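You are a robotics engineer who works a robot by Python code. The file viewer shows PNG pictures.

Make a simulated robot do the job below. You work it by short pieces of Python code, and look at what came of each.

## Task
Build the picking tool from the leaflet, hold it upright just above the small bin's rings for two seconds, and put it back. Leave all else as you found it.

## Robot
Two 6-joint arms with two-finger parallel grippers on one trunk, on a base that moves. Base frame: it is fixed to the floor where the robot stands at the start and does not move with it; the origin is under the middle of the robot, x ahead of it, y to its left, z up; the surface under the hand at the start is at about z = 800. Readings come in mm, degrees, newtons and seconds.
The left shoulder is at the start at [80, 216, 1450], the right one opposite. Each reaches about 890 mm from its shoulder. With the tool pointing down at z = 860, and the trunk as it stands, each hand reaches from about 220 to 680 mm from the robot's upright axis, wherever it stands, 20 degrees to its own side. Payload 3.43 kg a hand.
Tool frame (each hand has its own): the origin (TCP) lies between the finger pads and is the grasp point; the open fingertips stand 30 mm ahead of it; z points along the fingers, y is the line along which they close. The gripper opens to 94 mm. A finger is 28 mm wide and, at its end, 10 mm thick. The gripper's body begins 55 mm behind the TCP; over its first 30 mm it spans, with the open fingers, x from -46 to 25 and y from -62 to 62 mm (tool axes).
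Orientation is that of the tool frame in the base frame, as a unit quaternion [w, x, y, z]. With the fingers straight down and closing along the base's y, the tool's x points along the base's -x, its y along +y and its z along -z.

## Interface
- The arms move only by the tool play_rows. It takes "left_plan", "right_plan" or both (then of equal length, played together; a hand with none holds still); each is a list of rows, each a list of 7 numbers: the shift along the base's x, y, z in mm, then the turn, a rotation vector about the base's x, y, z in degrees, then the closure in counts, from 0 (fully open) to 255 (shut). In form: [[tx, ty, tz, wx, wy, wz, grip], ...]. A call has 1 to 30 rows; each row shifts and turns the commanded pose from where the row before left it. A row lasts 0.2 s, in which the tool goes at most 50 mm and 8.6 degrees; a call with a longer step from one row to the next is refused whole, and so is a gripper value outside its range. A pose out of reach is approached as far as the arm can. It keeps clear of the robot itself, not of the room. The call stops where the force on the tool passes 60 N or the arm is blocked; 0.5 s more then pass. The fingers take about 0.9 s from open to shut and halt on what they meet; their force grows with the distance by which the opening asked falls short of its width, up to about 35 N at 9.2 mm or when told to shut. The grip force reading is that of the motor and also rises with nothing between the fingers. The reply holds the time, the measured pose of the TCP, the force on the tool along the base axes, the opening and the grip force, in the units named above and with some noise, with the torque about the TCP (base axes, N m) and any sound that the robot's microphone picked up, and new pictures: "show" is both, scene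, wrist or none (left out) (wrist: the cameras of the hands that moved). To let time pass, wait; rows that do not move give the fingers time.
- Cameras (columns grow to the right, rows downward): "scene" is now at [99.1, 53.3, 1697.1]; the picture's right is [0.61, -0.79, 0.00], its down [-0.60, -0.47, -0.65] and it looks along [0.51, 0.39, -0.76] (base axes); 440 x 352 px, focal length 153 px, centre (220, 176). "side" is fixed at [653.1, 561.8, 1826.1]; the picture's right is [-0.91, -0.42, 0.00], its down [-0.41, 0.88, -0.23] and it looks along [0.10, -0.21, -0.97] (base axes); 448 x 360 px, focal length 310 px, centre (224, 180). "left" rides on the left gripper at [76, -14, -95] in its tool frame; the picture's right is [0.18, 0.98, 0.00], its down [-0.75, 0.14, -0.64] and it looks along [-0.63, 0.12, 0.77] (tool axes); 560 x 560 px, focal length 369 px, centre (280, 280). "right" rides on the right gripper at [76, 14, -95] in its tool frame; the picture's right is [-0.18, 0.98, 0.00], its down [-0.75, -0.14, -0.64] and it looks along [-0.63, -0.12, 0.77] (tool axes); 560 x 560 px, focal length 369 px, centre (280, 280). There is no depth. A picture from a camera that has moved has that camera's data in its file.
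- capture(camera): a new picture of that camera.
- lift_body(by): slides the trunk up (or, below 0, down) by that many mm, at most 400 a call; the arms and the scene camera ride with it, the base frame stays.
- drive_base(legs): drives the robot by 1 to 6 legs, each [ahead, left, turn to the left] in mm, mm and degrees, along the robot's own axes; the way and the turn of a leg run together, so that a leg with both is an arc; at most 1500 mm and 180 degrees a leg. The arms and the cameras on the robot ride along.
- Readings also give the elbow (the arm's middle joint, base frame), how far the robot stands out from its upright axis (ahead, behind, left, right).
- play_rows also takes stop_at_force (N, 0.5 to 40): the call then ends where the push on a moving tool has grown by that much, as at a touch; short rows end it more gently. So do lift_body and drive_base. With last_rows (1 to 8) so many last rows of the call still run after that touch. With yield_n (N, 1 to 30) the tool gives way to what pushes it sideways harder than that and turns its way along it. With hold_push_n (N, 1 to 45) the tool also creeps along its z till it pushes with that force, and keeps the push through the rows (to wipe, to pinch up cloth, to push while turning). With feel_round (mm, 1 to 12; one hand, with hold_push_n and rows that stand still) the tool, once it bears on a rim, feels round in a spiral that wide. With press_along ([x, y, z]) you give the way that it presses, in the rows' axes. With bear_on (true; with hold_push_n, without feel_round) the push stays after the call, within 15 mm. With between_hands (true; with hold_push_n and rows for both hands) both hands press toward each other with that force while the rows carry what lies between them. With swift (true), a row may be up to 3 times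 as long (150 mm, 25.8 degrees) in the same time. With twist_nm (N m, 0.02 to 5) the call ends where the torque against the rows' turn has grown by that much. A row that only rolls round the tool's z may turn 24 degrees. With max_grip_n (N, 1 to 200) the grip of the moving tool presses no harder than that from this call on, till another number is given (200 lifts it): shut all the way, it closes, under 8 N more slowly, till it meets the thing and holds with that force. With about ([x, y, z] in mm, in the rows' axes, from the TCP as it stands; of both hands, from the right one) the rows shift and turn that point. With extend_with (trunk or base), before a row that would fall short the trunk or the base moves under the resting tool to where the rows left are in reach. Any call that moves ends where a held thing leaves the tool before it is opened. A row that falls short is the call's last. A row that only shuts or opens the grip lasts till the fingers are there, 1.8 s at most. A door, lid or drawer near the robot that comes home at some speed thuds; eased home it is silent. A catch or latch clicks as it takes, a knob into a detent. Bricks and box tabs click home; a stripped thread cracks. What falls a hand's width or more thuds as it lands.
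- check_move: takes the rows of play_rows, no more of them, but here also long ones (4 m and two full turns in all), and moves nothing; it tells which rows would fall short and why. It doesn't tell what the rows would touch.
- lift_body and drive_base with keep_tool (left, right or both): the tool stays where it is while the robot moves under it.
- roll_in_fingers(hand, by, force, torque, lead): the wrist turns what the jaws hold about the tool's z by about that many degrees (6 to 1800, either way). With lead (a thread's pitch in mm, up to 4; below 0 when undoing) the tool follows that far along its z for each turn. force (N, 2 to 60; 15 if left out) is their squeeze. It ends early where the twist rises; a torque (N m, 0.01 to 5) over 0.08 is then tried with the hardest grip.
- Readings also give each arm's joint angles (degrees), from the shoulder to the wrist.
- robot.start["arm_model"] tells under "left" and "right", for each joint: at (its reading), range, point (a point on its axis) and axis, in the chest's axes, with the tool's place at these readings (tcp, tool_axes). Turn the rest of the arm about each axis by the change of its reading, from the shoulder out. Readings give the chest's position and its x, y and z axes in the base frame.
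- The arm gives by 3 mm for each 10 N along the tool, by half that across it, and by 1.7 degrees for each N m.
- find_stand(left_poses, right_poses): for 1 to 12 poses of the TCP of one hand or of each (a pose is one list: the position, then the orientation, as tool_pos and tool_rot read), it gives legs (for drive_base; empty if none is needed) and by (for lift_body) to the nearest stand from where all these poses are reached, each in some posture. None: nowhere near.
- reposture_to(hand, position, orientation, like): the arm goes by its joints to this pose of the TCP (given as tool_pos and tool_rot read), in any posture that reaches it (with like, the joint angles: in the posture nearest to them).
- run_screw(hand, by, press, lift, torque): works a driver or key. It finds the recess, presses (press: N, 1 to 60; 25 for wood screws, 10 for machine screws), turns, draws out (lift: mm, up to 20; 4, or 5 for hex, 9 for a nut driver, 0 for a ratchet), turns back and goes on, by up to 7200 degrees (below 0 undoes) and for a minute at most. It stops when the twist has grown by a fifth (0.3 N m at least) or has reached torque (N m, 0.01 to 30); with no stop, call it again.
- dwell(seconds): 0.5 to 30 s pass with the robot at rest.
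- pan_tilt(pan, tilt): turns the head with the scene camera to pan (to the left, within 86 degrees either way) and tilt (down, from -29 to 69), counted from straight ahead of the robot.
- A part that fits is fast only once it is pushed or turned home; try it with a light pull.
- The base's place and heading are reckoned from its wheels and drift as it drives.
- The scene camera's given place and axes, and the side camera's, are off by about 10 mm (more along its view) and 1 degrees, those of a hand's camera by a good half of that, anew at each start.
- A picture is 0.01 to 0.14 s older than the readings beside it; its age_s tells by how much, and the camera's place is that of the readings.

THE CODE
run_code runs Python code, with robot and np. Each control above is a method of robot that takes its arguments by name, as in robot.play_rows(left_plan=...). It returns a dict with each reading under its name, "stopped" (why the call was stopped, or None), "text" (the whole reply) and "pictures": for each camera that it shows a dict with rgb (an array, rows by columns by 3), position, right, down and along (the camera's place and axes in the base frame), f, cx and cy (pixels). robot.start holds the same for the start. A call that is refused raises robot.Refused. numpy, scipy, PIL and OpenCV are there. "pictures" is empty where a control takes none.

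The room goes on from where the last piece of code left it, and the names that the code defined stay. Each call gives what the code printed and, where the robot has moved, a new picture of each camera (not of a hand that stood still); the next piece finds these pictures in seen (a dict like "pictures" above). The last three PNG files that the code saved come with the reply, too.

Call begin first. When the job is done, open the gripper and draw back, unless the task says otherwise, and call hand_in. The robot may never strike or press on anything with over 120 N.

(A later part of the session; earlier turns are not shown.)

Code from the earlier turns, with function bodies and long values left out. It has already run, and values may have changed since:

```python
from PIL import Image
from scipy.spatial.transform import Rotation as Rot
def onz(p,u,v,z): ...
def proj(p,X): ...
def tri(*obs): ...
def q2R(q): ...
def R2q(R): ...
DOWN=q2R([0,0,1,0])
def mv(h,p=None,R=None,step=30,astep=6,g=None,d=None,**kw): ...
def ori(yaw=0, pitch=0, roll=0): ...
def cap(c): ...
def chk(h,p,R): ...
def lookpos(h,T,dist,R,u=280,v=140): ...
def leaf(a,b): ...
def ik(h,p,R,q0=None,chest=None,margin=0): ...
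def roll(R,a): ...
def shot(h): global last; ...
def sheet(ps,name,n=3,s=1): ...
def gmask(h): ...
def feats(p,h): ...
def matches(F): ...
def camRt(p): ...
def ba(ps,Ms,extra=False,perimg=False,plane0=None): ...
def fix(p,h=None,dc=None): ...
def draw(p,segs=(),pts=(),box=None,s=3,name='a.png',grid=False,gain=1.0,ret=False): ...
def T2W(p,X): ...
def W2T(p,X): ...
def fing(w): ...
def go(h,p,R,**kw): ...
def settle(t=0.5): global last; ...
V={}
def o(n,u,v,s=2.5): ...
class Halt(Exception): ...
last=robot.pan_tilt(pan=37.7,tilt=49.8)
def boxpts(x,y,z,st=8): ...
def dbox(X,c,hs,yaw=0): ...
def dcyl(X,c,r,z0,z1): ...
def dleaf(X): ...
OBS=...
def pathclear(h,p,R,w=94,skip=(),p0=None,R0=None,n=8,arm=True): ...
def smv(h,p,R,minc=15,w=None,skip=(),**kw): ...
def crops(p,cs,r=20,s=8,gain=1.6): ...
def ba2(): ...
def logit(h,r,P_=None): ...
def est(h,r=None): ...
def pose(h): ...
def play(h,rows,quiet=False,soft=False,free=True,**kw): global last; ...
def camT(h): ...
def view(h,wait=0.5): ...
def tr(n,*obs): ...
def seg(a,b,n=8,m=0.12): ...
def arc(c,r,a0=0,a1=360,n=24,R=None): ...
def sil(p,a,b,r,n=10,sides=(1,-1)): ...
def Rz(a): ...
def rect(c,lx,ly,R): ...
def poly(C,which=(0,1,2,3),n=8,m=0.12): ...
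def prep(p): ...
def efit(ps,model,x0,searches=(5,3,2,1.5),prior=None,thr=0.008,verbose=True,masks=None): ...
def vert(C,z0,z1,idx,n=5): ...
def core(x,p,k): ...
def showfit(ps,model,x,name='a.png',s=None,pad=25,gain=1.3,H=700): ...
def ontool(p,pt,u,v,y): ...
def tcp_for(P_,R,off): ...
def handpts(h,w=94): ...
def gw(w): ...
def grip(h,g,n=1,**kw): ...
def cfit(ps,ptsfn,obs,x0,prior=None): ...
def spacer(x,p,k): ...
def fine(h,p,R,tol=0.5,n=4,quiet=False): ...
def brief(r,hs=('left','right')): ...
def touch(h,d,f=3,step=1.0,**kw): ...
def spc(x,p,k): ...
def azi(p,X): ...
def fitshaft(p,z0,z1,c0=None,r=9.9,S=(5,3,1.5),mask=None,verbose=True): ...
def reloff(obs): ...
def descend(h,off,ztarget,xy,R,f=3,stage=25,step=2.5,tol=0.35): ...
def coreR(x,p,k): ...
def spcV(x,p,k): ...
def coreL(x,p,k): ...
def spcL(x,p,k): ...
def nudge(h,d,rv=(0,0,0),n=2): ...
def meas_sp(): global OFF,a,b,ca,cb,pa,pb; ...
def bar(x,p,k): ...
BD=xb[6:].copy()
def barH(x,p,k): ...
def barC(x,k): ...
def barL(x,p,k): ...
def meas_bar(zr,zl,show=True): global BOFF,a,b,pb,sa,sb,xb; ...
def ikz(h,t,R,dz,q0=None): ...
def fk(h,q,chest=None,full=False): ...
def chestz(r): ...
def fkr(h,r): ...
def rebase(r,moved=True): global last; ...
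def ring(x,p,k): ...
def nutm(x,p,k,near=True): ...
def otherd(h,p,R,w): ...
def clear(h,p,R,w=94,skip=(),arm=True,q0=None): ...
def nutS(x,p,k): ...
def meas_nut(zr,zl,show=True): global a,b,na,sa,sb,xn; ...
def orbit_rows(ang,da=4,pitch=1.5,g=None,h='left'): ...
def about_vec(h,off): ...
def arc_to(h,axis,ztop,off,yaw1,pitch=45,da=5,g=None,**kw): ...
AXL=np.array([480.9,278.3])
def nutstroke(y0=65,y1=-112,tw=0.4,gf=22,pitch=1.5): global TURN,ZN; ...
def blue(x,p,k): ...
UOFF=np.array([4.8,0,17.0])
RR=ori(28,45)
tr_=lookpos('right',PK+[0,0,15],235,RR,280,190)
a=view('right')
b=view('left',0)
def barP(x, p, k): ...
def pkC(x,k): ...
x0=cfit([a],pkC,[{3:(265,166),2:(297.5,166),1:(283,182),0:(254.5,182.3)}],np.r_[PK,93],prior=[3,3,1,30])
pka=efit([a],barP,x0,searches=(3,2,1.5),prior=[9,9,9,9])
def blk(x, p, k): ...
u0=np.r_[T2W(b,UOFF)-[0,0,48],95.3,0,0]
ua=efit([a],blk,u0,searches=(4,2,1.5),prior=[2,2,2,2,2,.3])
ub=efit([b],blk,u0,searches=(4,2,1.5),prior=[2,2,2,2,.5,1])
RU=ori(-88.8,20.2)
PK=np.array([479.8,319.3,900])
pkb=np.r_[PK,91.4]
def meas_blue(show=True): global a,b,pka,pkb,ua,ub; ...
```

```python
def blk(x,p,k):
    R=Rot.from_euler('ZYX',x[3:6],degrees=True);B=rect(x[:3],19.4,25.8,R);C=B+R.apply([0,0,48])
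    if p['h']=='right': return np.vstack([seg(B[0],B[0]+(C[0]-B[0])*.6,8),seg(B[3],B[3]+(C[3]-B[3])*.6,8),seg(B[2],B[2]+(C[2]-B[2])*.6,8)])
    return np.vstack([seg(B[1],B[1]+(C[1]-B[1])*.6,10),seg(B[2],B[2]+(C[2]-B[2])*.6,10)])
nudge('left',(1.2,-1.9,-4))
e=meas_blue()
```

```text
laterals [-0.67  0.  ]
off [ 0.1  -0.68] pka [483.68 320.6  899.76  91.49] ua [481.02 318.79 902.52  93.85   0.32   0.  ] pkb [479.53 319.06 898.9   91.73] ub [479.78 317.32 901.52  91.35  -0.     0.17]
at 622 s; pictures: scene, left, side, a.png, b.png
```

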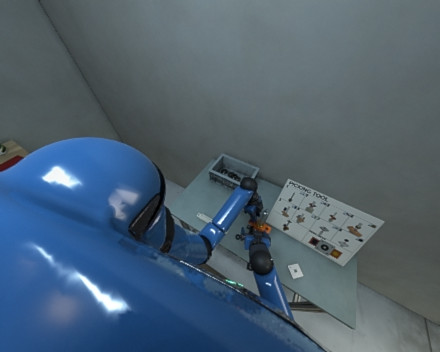

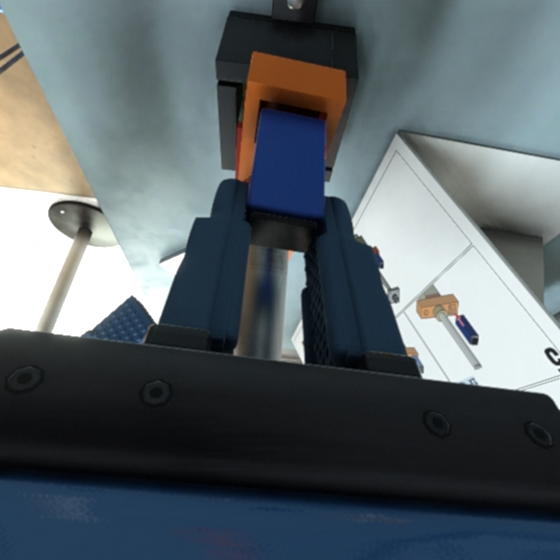

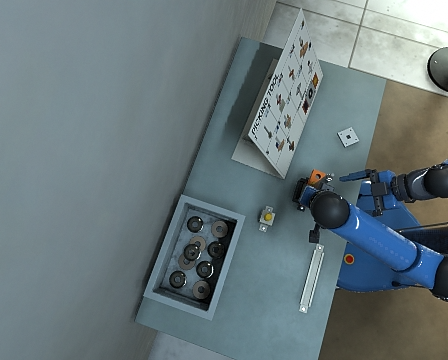

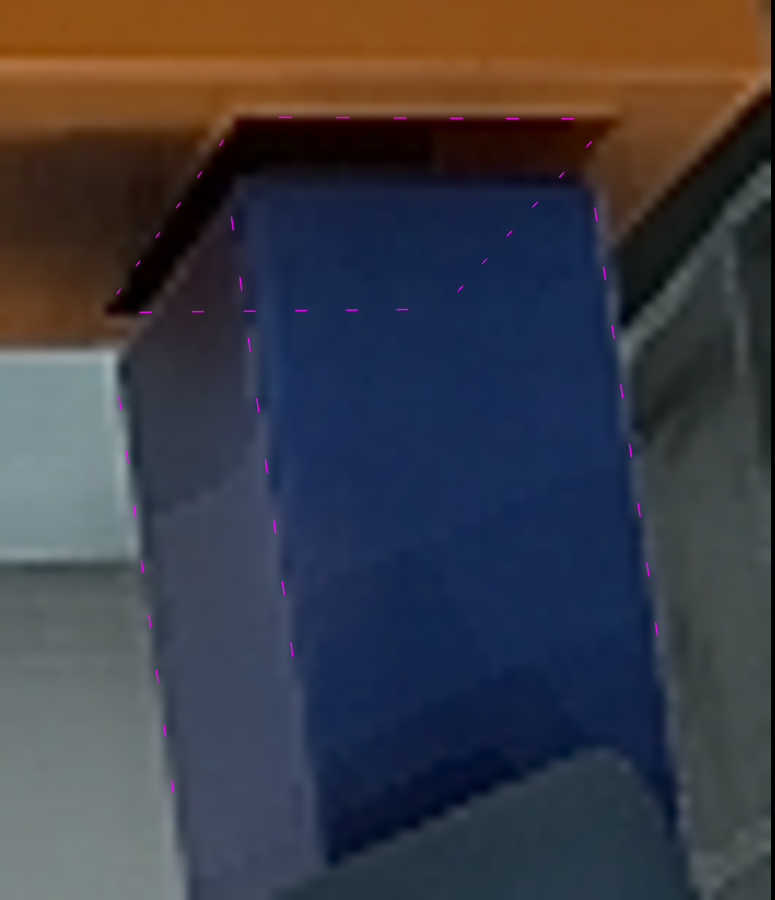

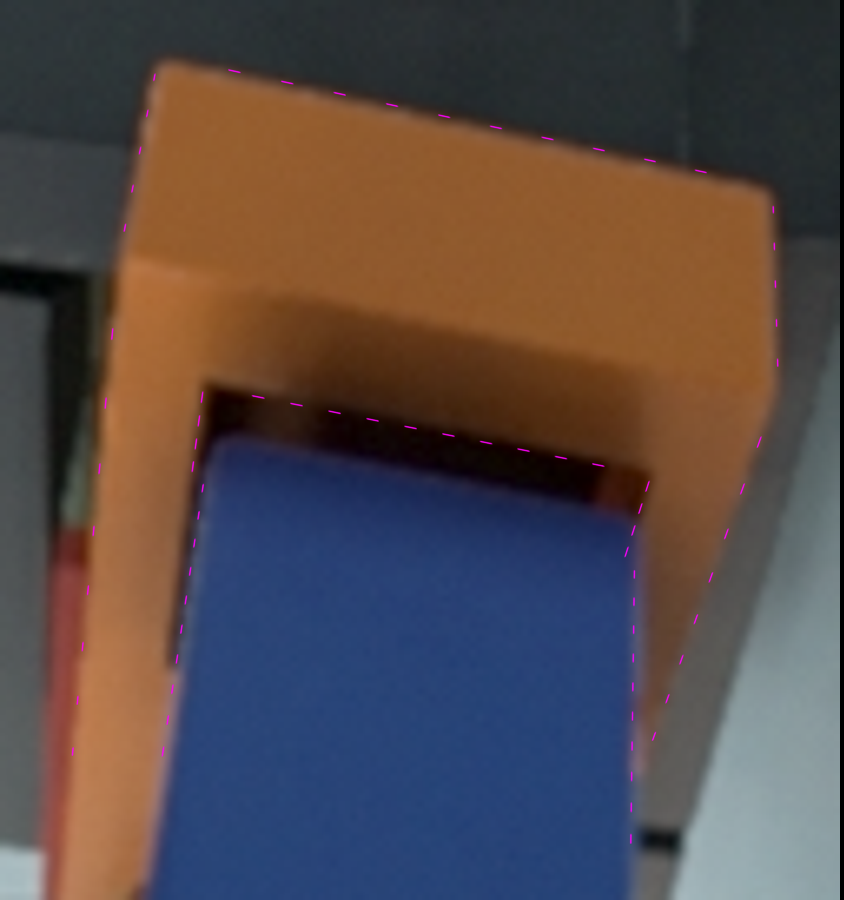

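```python
touch('left',(-0.1,0.7,-1.5),f=4,step=0.5)
r=touch('left',(0,0,-22),f=4,step=0.8)
a=view('right');b=view('left',0);brief(last,('left',));print('bottom',T2W(b,UOFF)-[0,0,48])
draw(a,box=(220,110,340,260),s=6,grid=10,gain=1.4);draw(b,box=(220,40,380,200),s=5,grid=10,gain=1.5,name='b.png')
```

```text
left est [481.2 320.  966.2] ypr [-88.6  20.2  -0.2] F [0.2, -0.6, -1.2] T [0.02, -0.02, 0.02] w 24.8 gf 23.0
left est [479.3 319.7 958.6] ypr [-88.7  20.4  -0.1] F [-0.4, 0.0, 0.4] T [-0.07, 0.03, -0.02] w 24.8 gf 22.9
STOPPED stopped in row 11 (left hand): the force on the tool changed by as much as was asked; the commanded pose now lies on the row's line, as far along as the tool got
  >> stopped in row 11 (left hand): the force on the tool changed by as much as was asked; the commanded pose now lies on the row's line, as far along as the tool got
left est [479.3 319.7 958.7] ypr [-88.7  20.4  -0.1] F [-0.06, -1.21, 0.58] T [-0.04, 0.03, -0.01] w 24.8 gf 22.6
bottom [479.28 318.35 893.06]
at 627 s; pictures: scene, left, side, a.png, b.png
```

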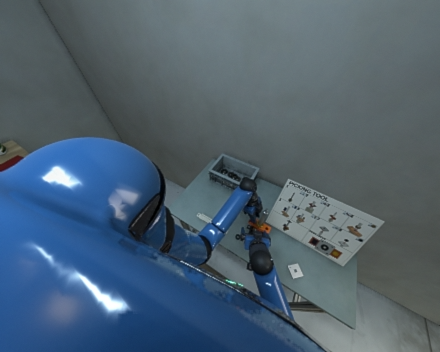

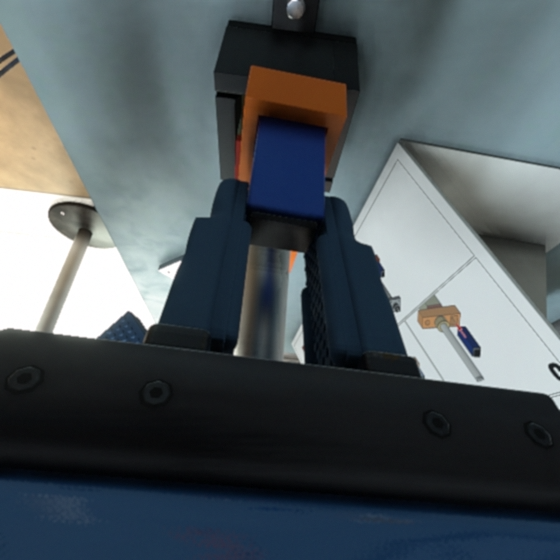

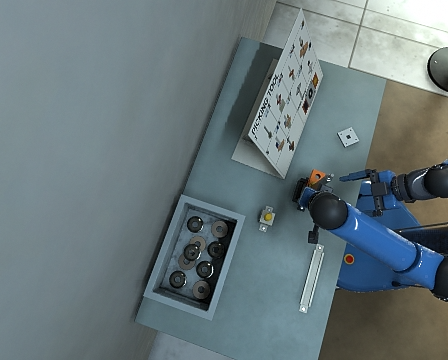

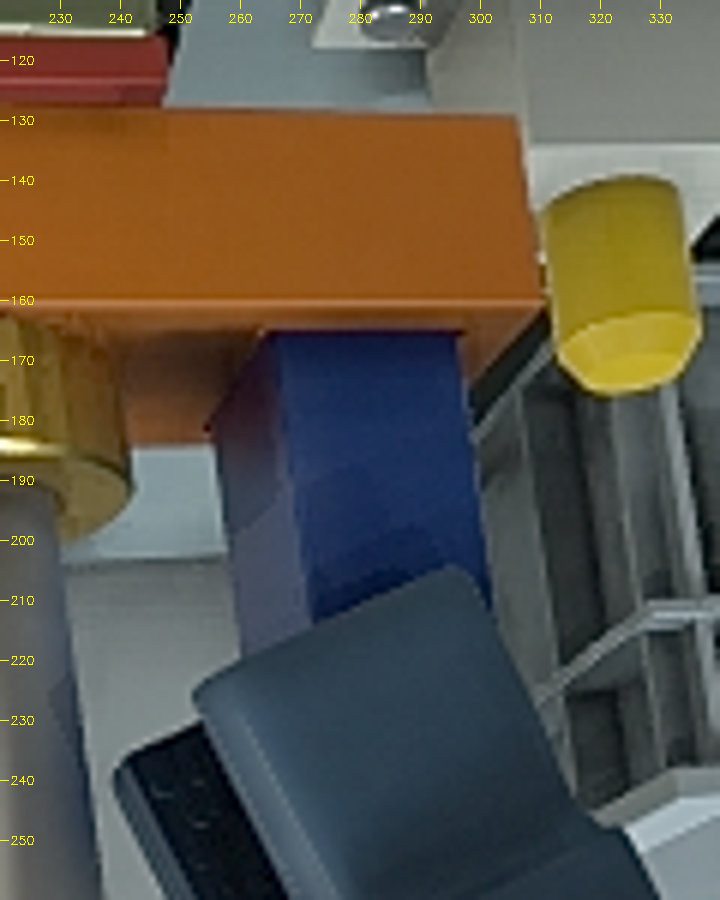

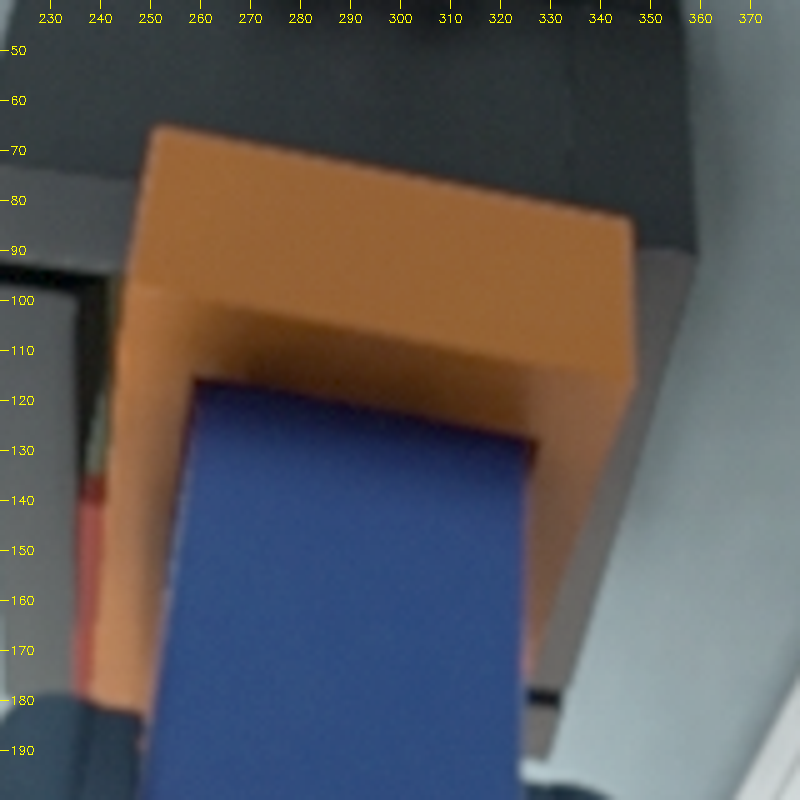

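```python
p=V['or1'];X=onz(p,742/2.5,437/2.5,817.5);print([ (d,proj(p,X-[0,0,d])*2.5) for d in (8,10,12,14,16)])
grip('left',255,n=2,max_grip_n=200,quiet=True)
r=touch('left',(0,0,-12),f=22,step=0.5)
a=view('right');b=view('left',0);brief(last,('left',));print('bottom',T2W(b,UOFF)-[0,0,48])
draw(a,box=(220,110,340,260),s=6,grid=10,gain=1.4);draw(b,box=(220,60,380,260),s=4.5,grid=10,gain=1.5,name='b.png')
```

```text
[(8, array([742.63, 416.21])), (10, array([742.78, 411.15])), (12, array([742.93, 406.14])), (14, array([743.08, 401.18])), (16, array([743.23, 396.28]))]
left est [481.  320.3 950.6] ypr [-88.6  20.4  -0.2] F [-1.6, -0.1, 8.3] T [0.03, 0.1, 0.0] w 24.8 gf 34.3
left est [480.8 320.3 950.5] ypr [-88.7  20.4  -0.1] F [-2.31, 0.01, 8.33] T [-0.02, 0.11, 0.02] w 24.8 gf 34.3
bottom [480.76 318.86 884.85]
at 633 s; pictures: scene, left, side, a.png, b.png
```

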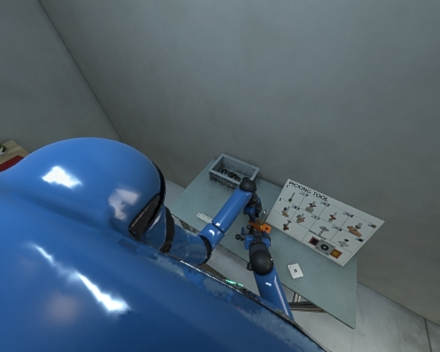

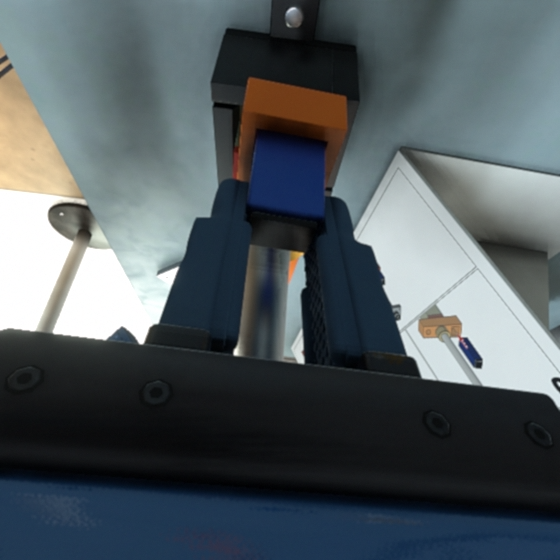

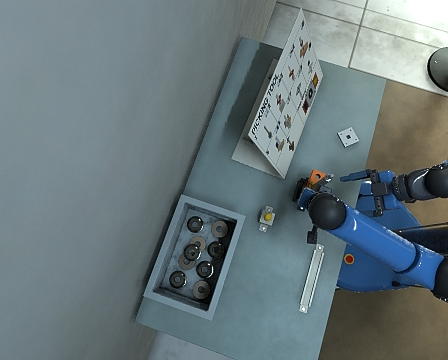

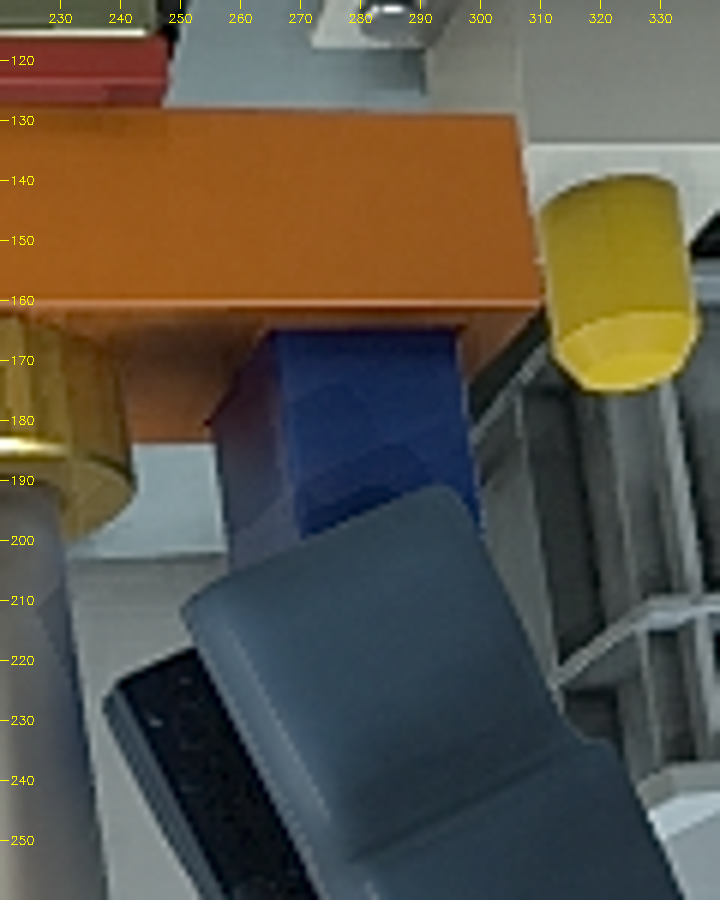

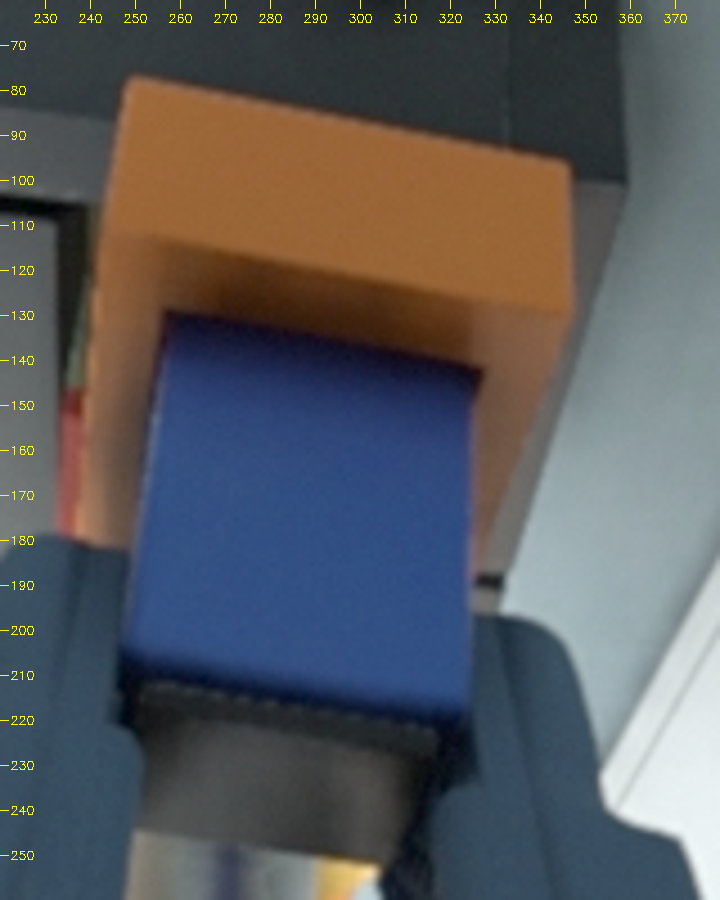

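```python
for i in range(4):
    play('left',[[0,0,-0.5,0,0,0,255]]*3+[[0]*6+[255]]*3,stop_at_force=20)
    if last['left_wrist_force'][2]>20 or last['stopped']: break
b1=view('left');brief(last,('left',))
print(last['text'].split('\n')[-1])
for i in range(12):
    play('left',[[0,0,0.5,0,0,0,255]]*2+[[0]*6+[255]]*3,quiet=True)
    F=last['left_mean force'];print(est('left')[0],F)
    if F[2]<-2.5: break
b2=view('left')
Image.fromarray(np.hstack([draw(x,box=(220,60,380,260),s=4.5,grid=10,gain=1.5,ret=True) for x in(b1,b2)])).save('b.png')
```

```text
left est [481.4 320.2 949.8] ypr [-88.6  20.3  -0.3] F [-2.79, 0.84, 8.67] T [0.05, 0.16, 0.02] w 24.8 gf 34.1
  >> heard: snap
left est [481.4 320.5 948.9] ypr [-88.6  20.3  -0.3] F [-3.01, 0.53, 9.49] T [0.03, 0.16, -0.04] w 24.8 gf 34.7
left est [481.2 320.5 948.4] ypr [-88.7  20.5  -0.2] F [-2.47, 0.23, 13.73] T [-0.05, 0.18, 0.04] w 24.8 gf 34.7
left est [481.6 320.5 948. ] ypr [-88.6  20.5  -0.2] F [-3.39, 1.35, 16.17] T [-0.03, 0.16, 0.03] w 24.8 gf 34.1
left est [481.6 320.5 948. ] ypr [-88.6  20.5  -0.2] F [-3.4, 1.41, 15.8] T [-0.04, 0.23, 0.0] w 24.8 gf 34.2
head pan, tilt: [37.7, 49.8]
[481.36 320.12 948.47] [-3.08, 1.52, 12.19]
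[481.36 320.12 948.47] [-3.18, 1.2, 11.26]
[481.36 320.12 948.47] [-2.93, 1.41, 9.46]
[481.15 319.78 948.89] [-2.9, 1.16, 7.63]
[481.   320.14 948.88] [-1.86, 0.15, 7.92]
[480.24 320.54 948.3 ] [-1.16, -0.08, 5.4]
[480.29 320.18 949.27] [-0.32, -1.12, 0.74]
[479.53 319.51 949.13] [-0.58, -0.62, 0.97]
[479.64 318.8  949.68] [-0.72, -0.98, -1.9]
[479.03 320.01 949.45] [-0.36, -2.97, -6.52]
at 651 s; pictures: scene, side, b.png
```

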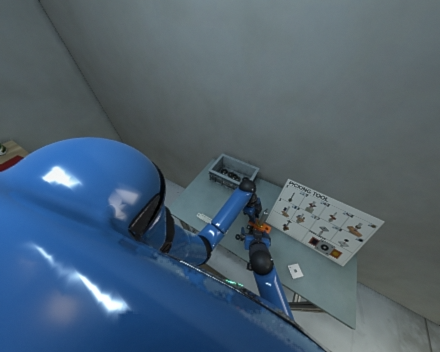

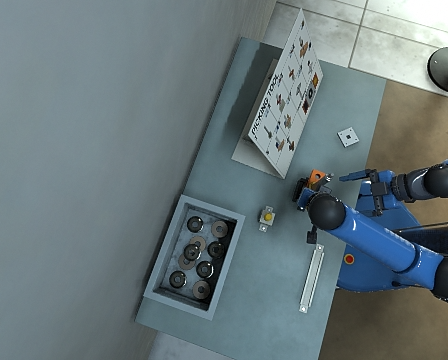

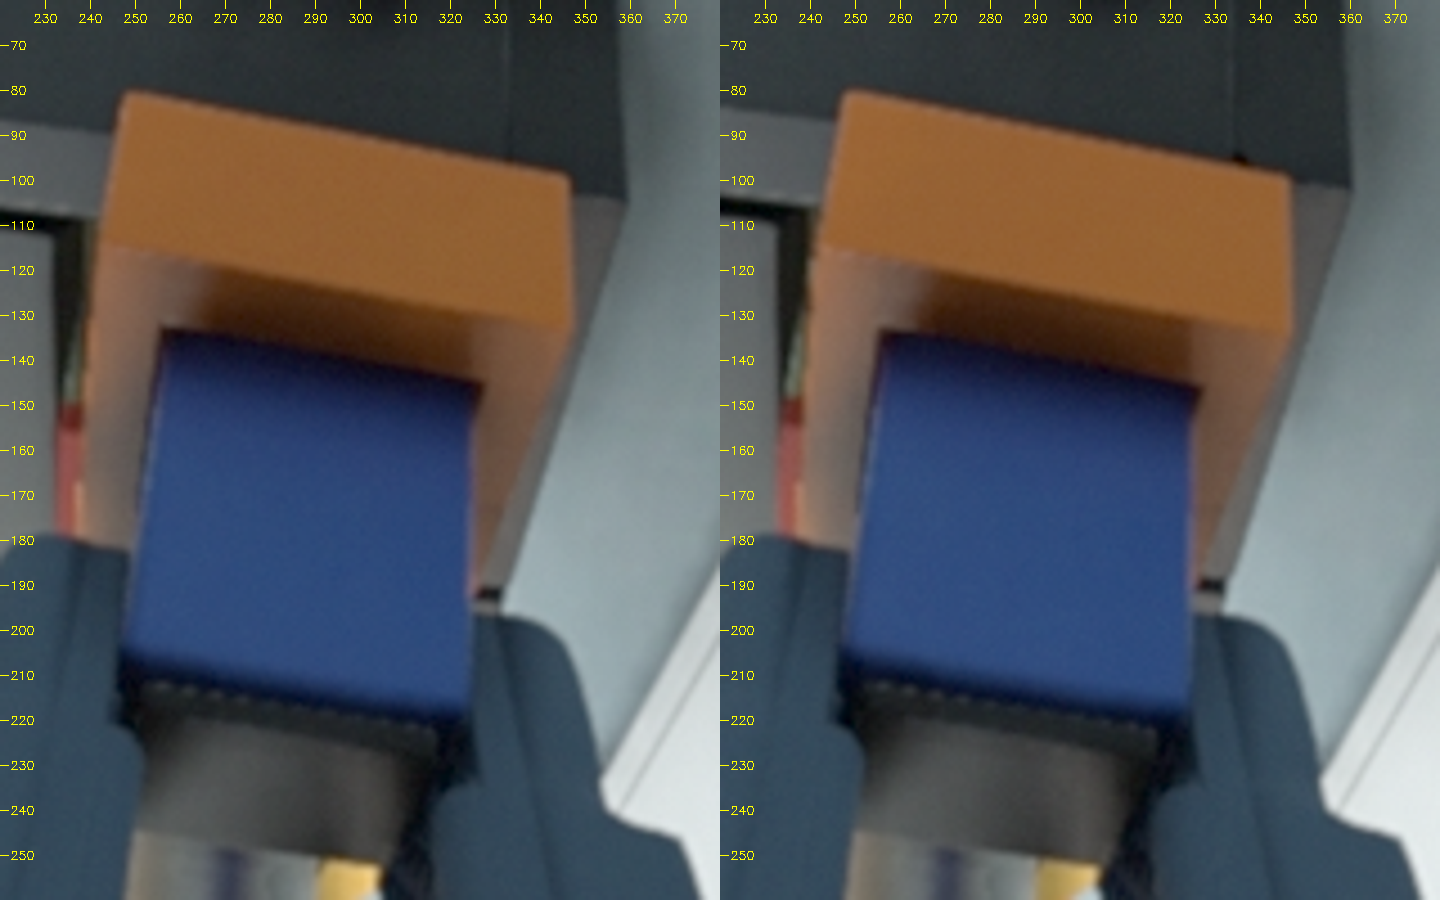

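```python
nudge('left',(0.3,0.5,-2));brief(last,('left',))
grip('left',gw(42),n=2)
mv('left',d=(0,15,40),step=10)
OBS['bar']=lambda X:dbox(X,(*AXL,890),(19,58,10),1.5)
OBS['blue']=lambda X:dbox(X,(479.8,319.3,916),(13,10,17),1.5)
a=view('right');draw(a,box=(80,100,340,260),s=5,grid=20,gain=1.4)
smv('right',(385,130,1000),ori(40,40))
LMP=np.array([569.3,407.3,860.0]);RH=np.r_[AXL-41.05*np.array([np.cos(np.radians(91.5)),np.sin(np.radians(91.5))]),900];print(RH)
for pitch in (30,35,40,45):
    for yaw in (-25,):
        R=ori(yaw,pitch);t=tcp_for(LMP-[0,0,21]-Rz(yaw).apply([(45-pitch)*.3,0,0]),R,(14,0,30));off=R.inv().apply(LMP-t)
        print(pitch,off,clear('left',t,R,38,skip=[('fing','lamp')])[:2])
        for y2 in (0,15,30):
            R2=ori(y2,pitch);t2=tcp_for(RH+[0,0,26],R2,off);print('    ',y2,[c for c in clear('left',t2,R2,30) if c[1]!='hand'][:3])
```

```text
left est [480.5 320.6 949.6] ypr [-88.4  20.5  -0.3] F [-1.3, -1.4, -0.1] T [-0.19, 0.07, 0.03] w 24.8 gf 34.3
left est [480.3 320.8 949.3] ypr [-88.6  19.8  -0.2] F [-0.2, -0.79, -0.06] T [0.0, 0.03, 0.03] w 42.0 gf 0.1
left est [479.9 334.8 987.5] ypr [-88.6  19.8  -0.2] F [0.4, -0.5, 0.0] T [0.01, 0.0, -0.05] w 42.0 gf 0.1
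right est [ 386.8  128.8 1000. ] ypr [39.5 40.2  0.5] F [-0.2, -0.1, -0.6] T [0.0, -0.03, 0.0] w 93.5 gf 0.0
[481.97 237.26 900.  ]
30 [-0.4  -0.   14.06] [(36.4, 'body', 'bar'), (36.7, 'fing', 'bin')]
     0 [(-1.1, 'fing', 'nut'), (0.9, 'fing', 'shaft'), (1.9, 'body', 'shaft')]
     15 [(-1.7, 'fing', 'nut'), (-0.2, 'fing', 'shaft'), (2.3, 'body', 'shaft')]
     30 [(-0.5, 'fing', 'nut'), (1.2, 'fing', 'shaft'), (5.0, 'fing', 'bar')]
35 [-0.5   0.   14.52] [(36.2, 'body', 'bar'), (36.6, 'fing', 'bin')]
     0 [(-1.0, 'fing', 'nut'), (0.9, 'fing', 'shaft'), (2.3, 'body', 'shaft')]
     15 [(-1.6, 'fing', 'nut'), (-0.2, 'fing', 'shaft'), (5.0, 'fing', 'bar')]
     30 [(-0.2, 'fing', 'nut'), (1.8, 'fing', 'shaft'), (5.0, 'fing', 'bar')]
40 [-0.65  0.   14.88] [(36.2, 'body', 'bar'), (36.6, 'fing', 'bin')]
     0 [(-1.1, 'fing', 'nut'), (0.9, 'fing', 'shaft'), (5.0, 'fing', 'bar')]
     15 [(-1.4, 'fing', 'nut'), (-0.0, 'fing', 'shaft'), (5.0, 'fing', 'bar')]
     30 [(-0.8, 'fing', 'nut'), (1.8, 'fing', 'shaft'), (5.0, 'fing', 'bar')]
45 [-0.85 -0.   15.15] [(36.4, 'body', 'bar'), (36.7, 'fing', 'bin')]
     0 [(-1.0, 'fing', 'nut'), (1.0, 'fing', 'shaft'), (5.0, 'fing', 'bar')]
     15 [(-1.7, 'fing', 'nut'), (0.4, 'fing', 'shaft'), (5.0, 'fing', 'bar')]
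     30 [(-0.0, 'fing', 'nut'), (1.8, 'fing', 'shaft'), (5.0, 'fing', 'bar')]
at 656 s; pictures: scene, right, left, side, a.png
```

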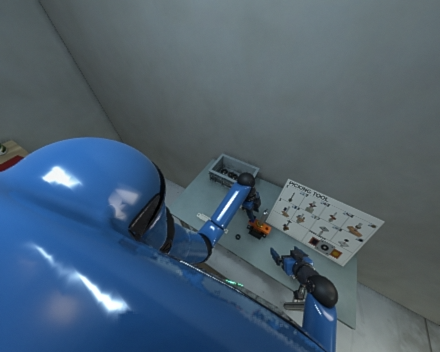

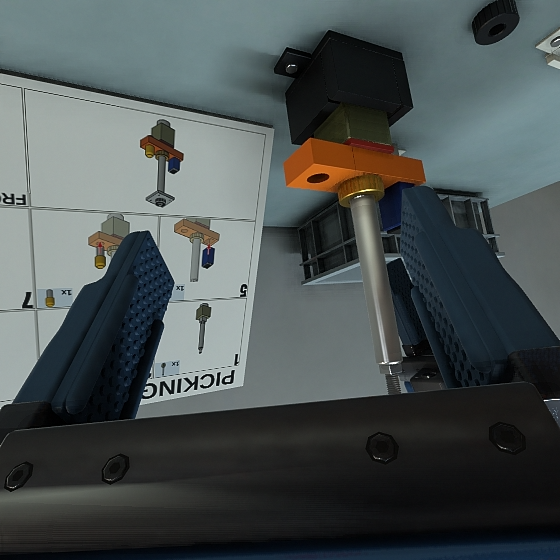

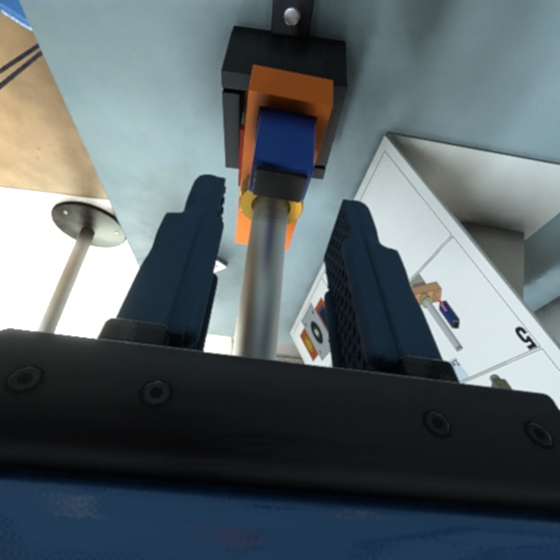

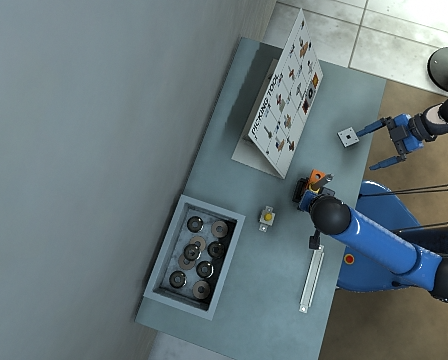

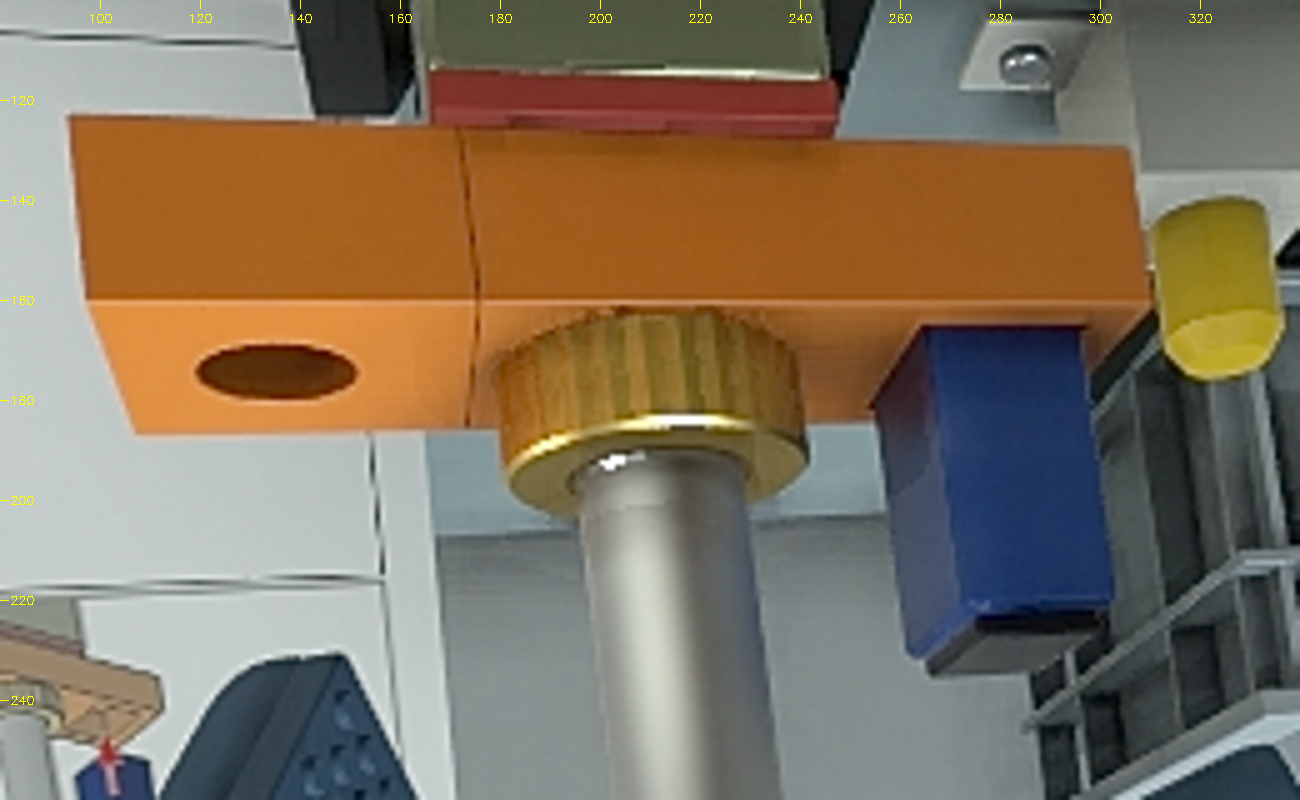

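```python
pitch=33
R=ori(-20,pitch);t=tcp_for(LMP-[0,0,21]-Rz(-20).apply([6,0,0]),R,(14,0,30));off=R.inv().apply(LMP-t);print(off)
for y2 in (55,65,75):
    R2=ori(y2,pitch);t2=tcp_for(RH+[0,0,26],R2,off);print(y2,[c for c in clear('left',t2,R2,30) if c[1]!='hand'][:3],ik('left',t2+[0,0,40],R2,q0=[-35,10,0,80,-40,-100,100]))
smv('left',(490,400,1000),ori(-60,28),minc=5)
RLp=ori(-20,pitch)
grip('left',gw(40),n=2)
smv('left',t+[0,0,55],RLp)
p=view('left');V['lamp2']=p
draw(p,pts=[LMP,LMP-[0,0,26]],box=(220,20,380,180),s=6,grid=10)
```

```text
[-2.47  0.   15.66]
55 [(4.9, 'fing', 'nut'), (5.0, 'fing', 'bar'), (6.4, 'fing', 'shaft')] (array([ -39.24,   12.02,    0.  ,   92.84,  -34.16, -104.8 ,   85.37]), 1.7665693175259082e-12)
65 [(5.0, 'fing', 'bar'), (7.1, 'fing', 'nut'), (10.2, 'fing', 'shaft')] (array([ -38.8 ,   15.38,    0.  ,   88.2 ,  -33.96, -108.94,   94.14]), 3.343520363557508e-13)
75 [(5.0, 'fing', 'bar'), (8.4, 'fing', 'nut'), (13.0, 'fing', 'shaft')] (array([ -37.96,   18.68,    0.  ,   83.43,  -32.86, -112.64,  102.98]), 2.860645210699591e-13)
left est [490.6 400.7 999.8] ypr [-60.3  28.3  -0. ] F [-0.3, -0.3, -0.6] T [0.01, -0.01, -0.03] w 42.0 gf 0.1
left est [ 491.4  401.3 1000.7] ypr [-60.3  28.3  -0.2] F [0.09, 0.02, -0.13] T [0.0, 0.01, -0.06] w 39.7 gf 0.1
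left est [557.6 412.2 925.5] ypr [-19.7  32.9  -0.1] F [-0.4, -0.4, 0.4] T [0.0, 0.02, 0.02] w 39.7 gf 0.1
at 661 s; pictures: scene, left, side, a.png
```

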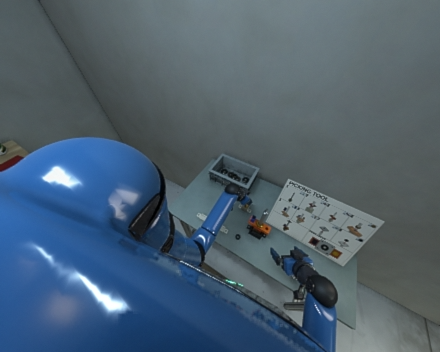

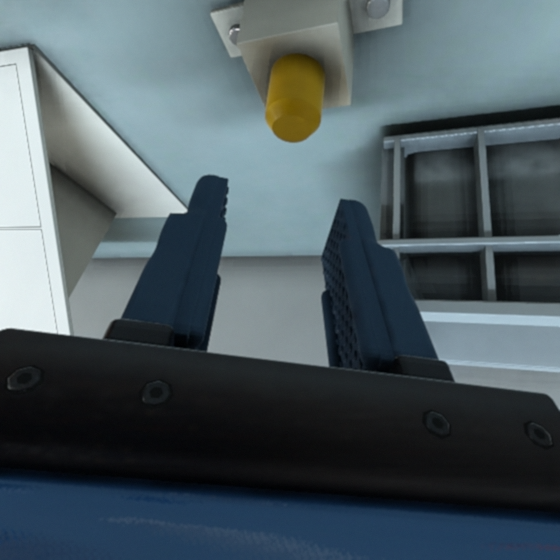

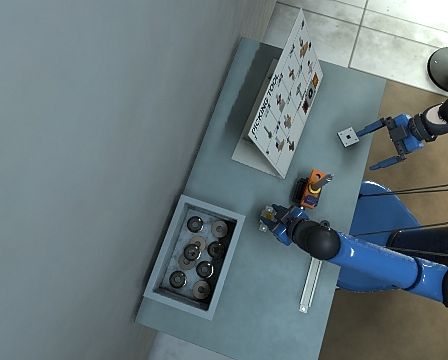

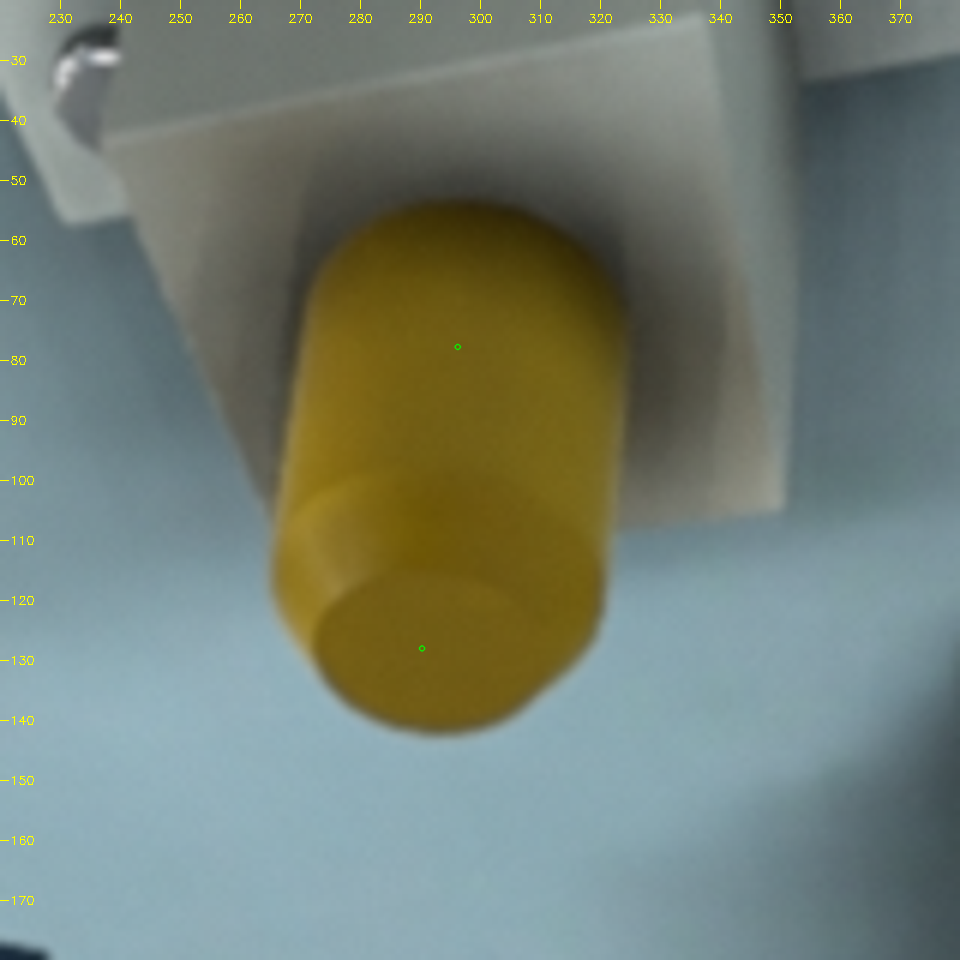

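```python
def lampm(x,p,k):
    c=x[:3]+(x[6:9] if k else 0);v=p['position'][:2]-c[:2];a0=np.degrees(np.arctan2(v[1],v[0]))
    return np.vstack([arc(c,x[3],a0+120,a0+240,10),sil(p,c-[0,0,x[5]-2],c-[0,0,6],x[4],8),arc(c-[0,0,x[5]],x[4],a0-60,a0+60,10)])
X,e=tri((p,292.3,129),(V['blue2'],241,194.5));print(X,e)
ps=[p,V['blue2']]
xl=efit(ps,lampm,np.r_[X,7.3,11,28,0,0,0],searches=(4,2,1.5),prior=[3,3,3,1,1,3,.5,.5,.5]);showfit(ps,lampm,xl,H=600)
LMP=xl[:3].copy()
t=tcp_for(LMP-[0,0,xl[5]-5.5]-Rz(-20).apply([6,0,0]),RLp,(14,0,30));print(t)
```

```text
[567.29 408.59 861.95] [0.2, 0.2]
fit [566.29 408.62 863.38   7.41  10.88  26.56   0.11  -0.01  -0.03] med 0.2 n 81
[556.33 412.24 875.1 ]
at 661 s; pictures: a.png
```

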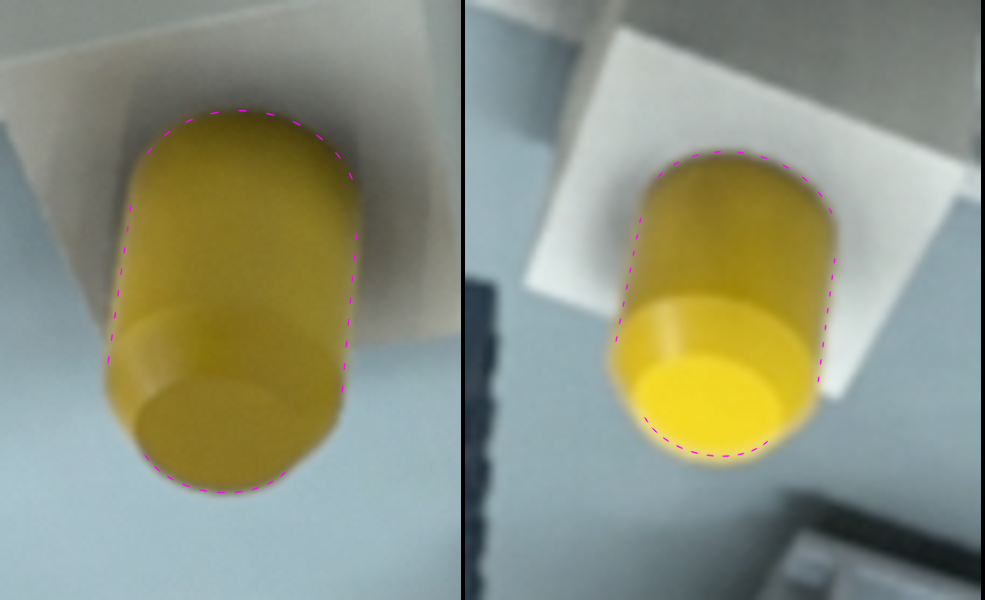

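```python
LMP=np.array([567.3,408.5,862.0])
t=tcp_for(LMP-[0,0,22]-Rz(-20).apply([6,0,0]),RLp,(14,0,30))
smv('left',t+[0,0,26],RLp,minc=0,skip=[('fing','lamp')],step=10);fine('left',t+[0,0,24],RLp,tol=0.7)
r=touch('left',(0,0,-23),f=3,step=1.5)
fine('left',t,RLp,tol=0.6,n=2)
p=view('left');print(proj(p,LMP));draw(p,pts=[LMP,LMP-[0,0,27]],box=(200,120,380,280),s=5,grid=10,name='b.png')
grip('left',255,n=2,max_grip_n=25);settle();brief(last,('left',))
pe,Re=est('left');LOFF=Re.inv().apply(LMP-pe);print(LOFF)
r=touch('left',(0,0,42),f=8,step=1.5)
p=view('left');brief(last,('left',))
draw(p,box=(200,40,380,280),s=4,grid=10,gain=1.3)
```

```text
left est [559.3 409.4 900.1] ypr [-19.9  32.9   0. ] F [-0.2, -0.9, -0.8] T [0.01, 0.01, 0.01] w 39.7 gf 0.2
left est [556.2 412.4 895.9] ypr [-19.7  33.3  -0.4] F [-0.6, -0.4, -0.2] T [0.02, -0.01, -0.03] w 39.7 gf 0.0
left est [557.7 413.4 873.4] ypr [-19.7  33.3  -0.4] F [0.3, 0.0, -0.4] T [-0.04, -0.01, -0.03] w 39.7 gf 0.0
left est [557.  412.4 873.1] ypr [-19.8  32.9   0.1] F [-0.2, 0.2, -0.1] T [-0.02, -0.01, -0.01] w 39.7 gf 0.0
[276.05 250.3 ]
left est [556.4 411.7 873.4] ypr [-19.9  32.8  -0.2] F [-0.17, 0.11, 0.38] T [0.0, 0.0, -0.01] w 21.3 gf 22.2
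left est [556.7 411.8 873.6] ypr [-19.9  32.8  -0.2] F [-0.38, 0.28, 0.37] T [-0.02, 0.01, 0.01] w 21.3 gf 22.4
[-3.05  0.51 15.74]
left est [557.2 411.3 915.4] ypr [-19.9  32.8  -0. ] F [-0.1, -0.4, 0.0] T [-0.01, 0.01, 0.01] w 21.3 gf 23.0
left est [557.2 411.2 915.4] ypr [-19.9  32.8  -0. ] F [0.16, -0.19, -0.75] T [0.0, 0.01, -0.02] w 21.3 gf 22.3
at 677 s; pictures: scene, left, side, b.png, a.png
```

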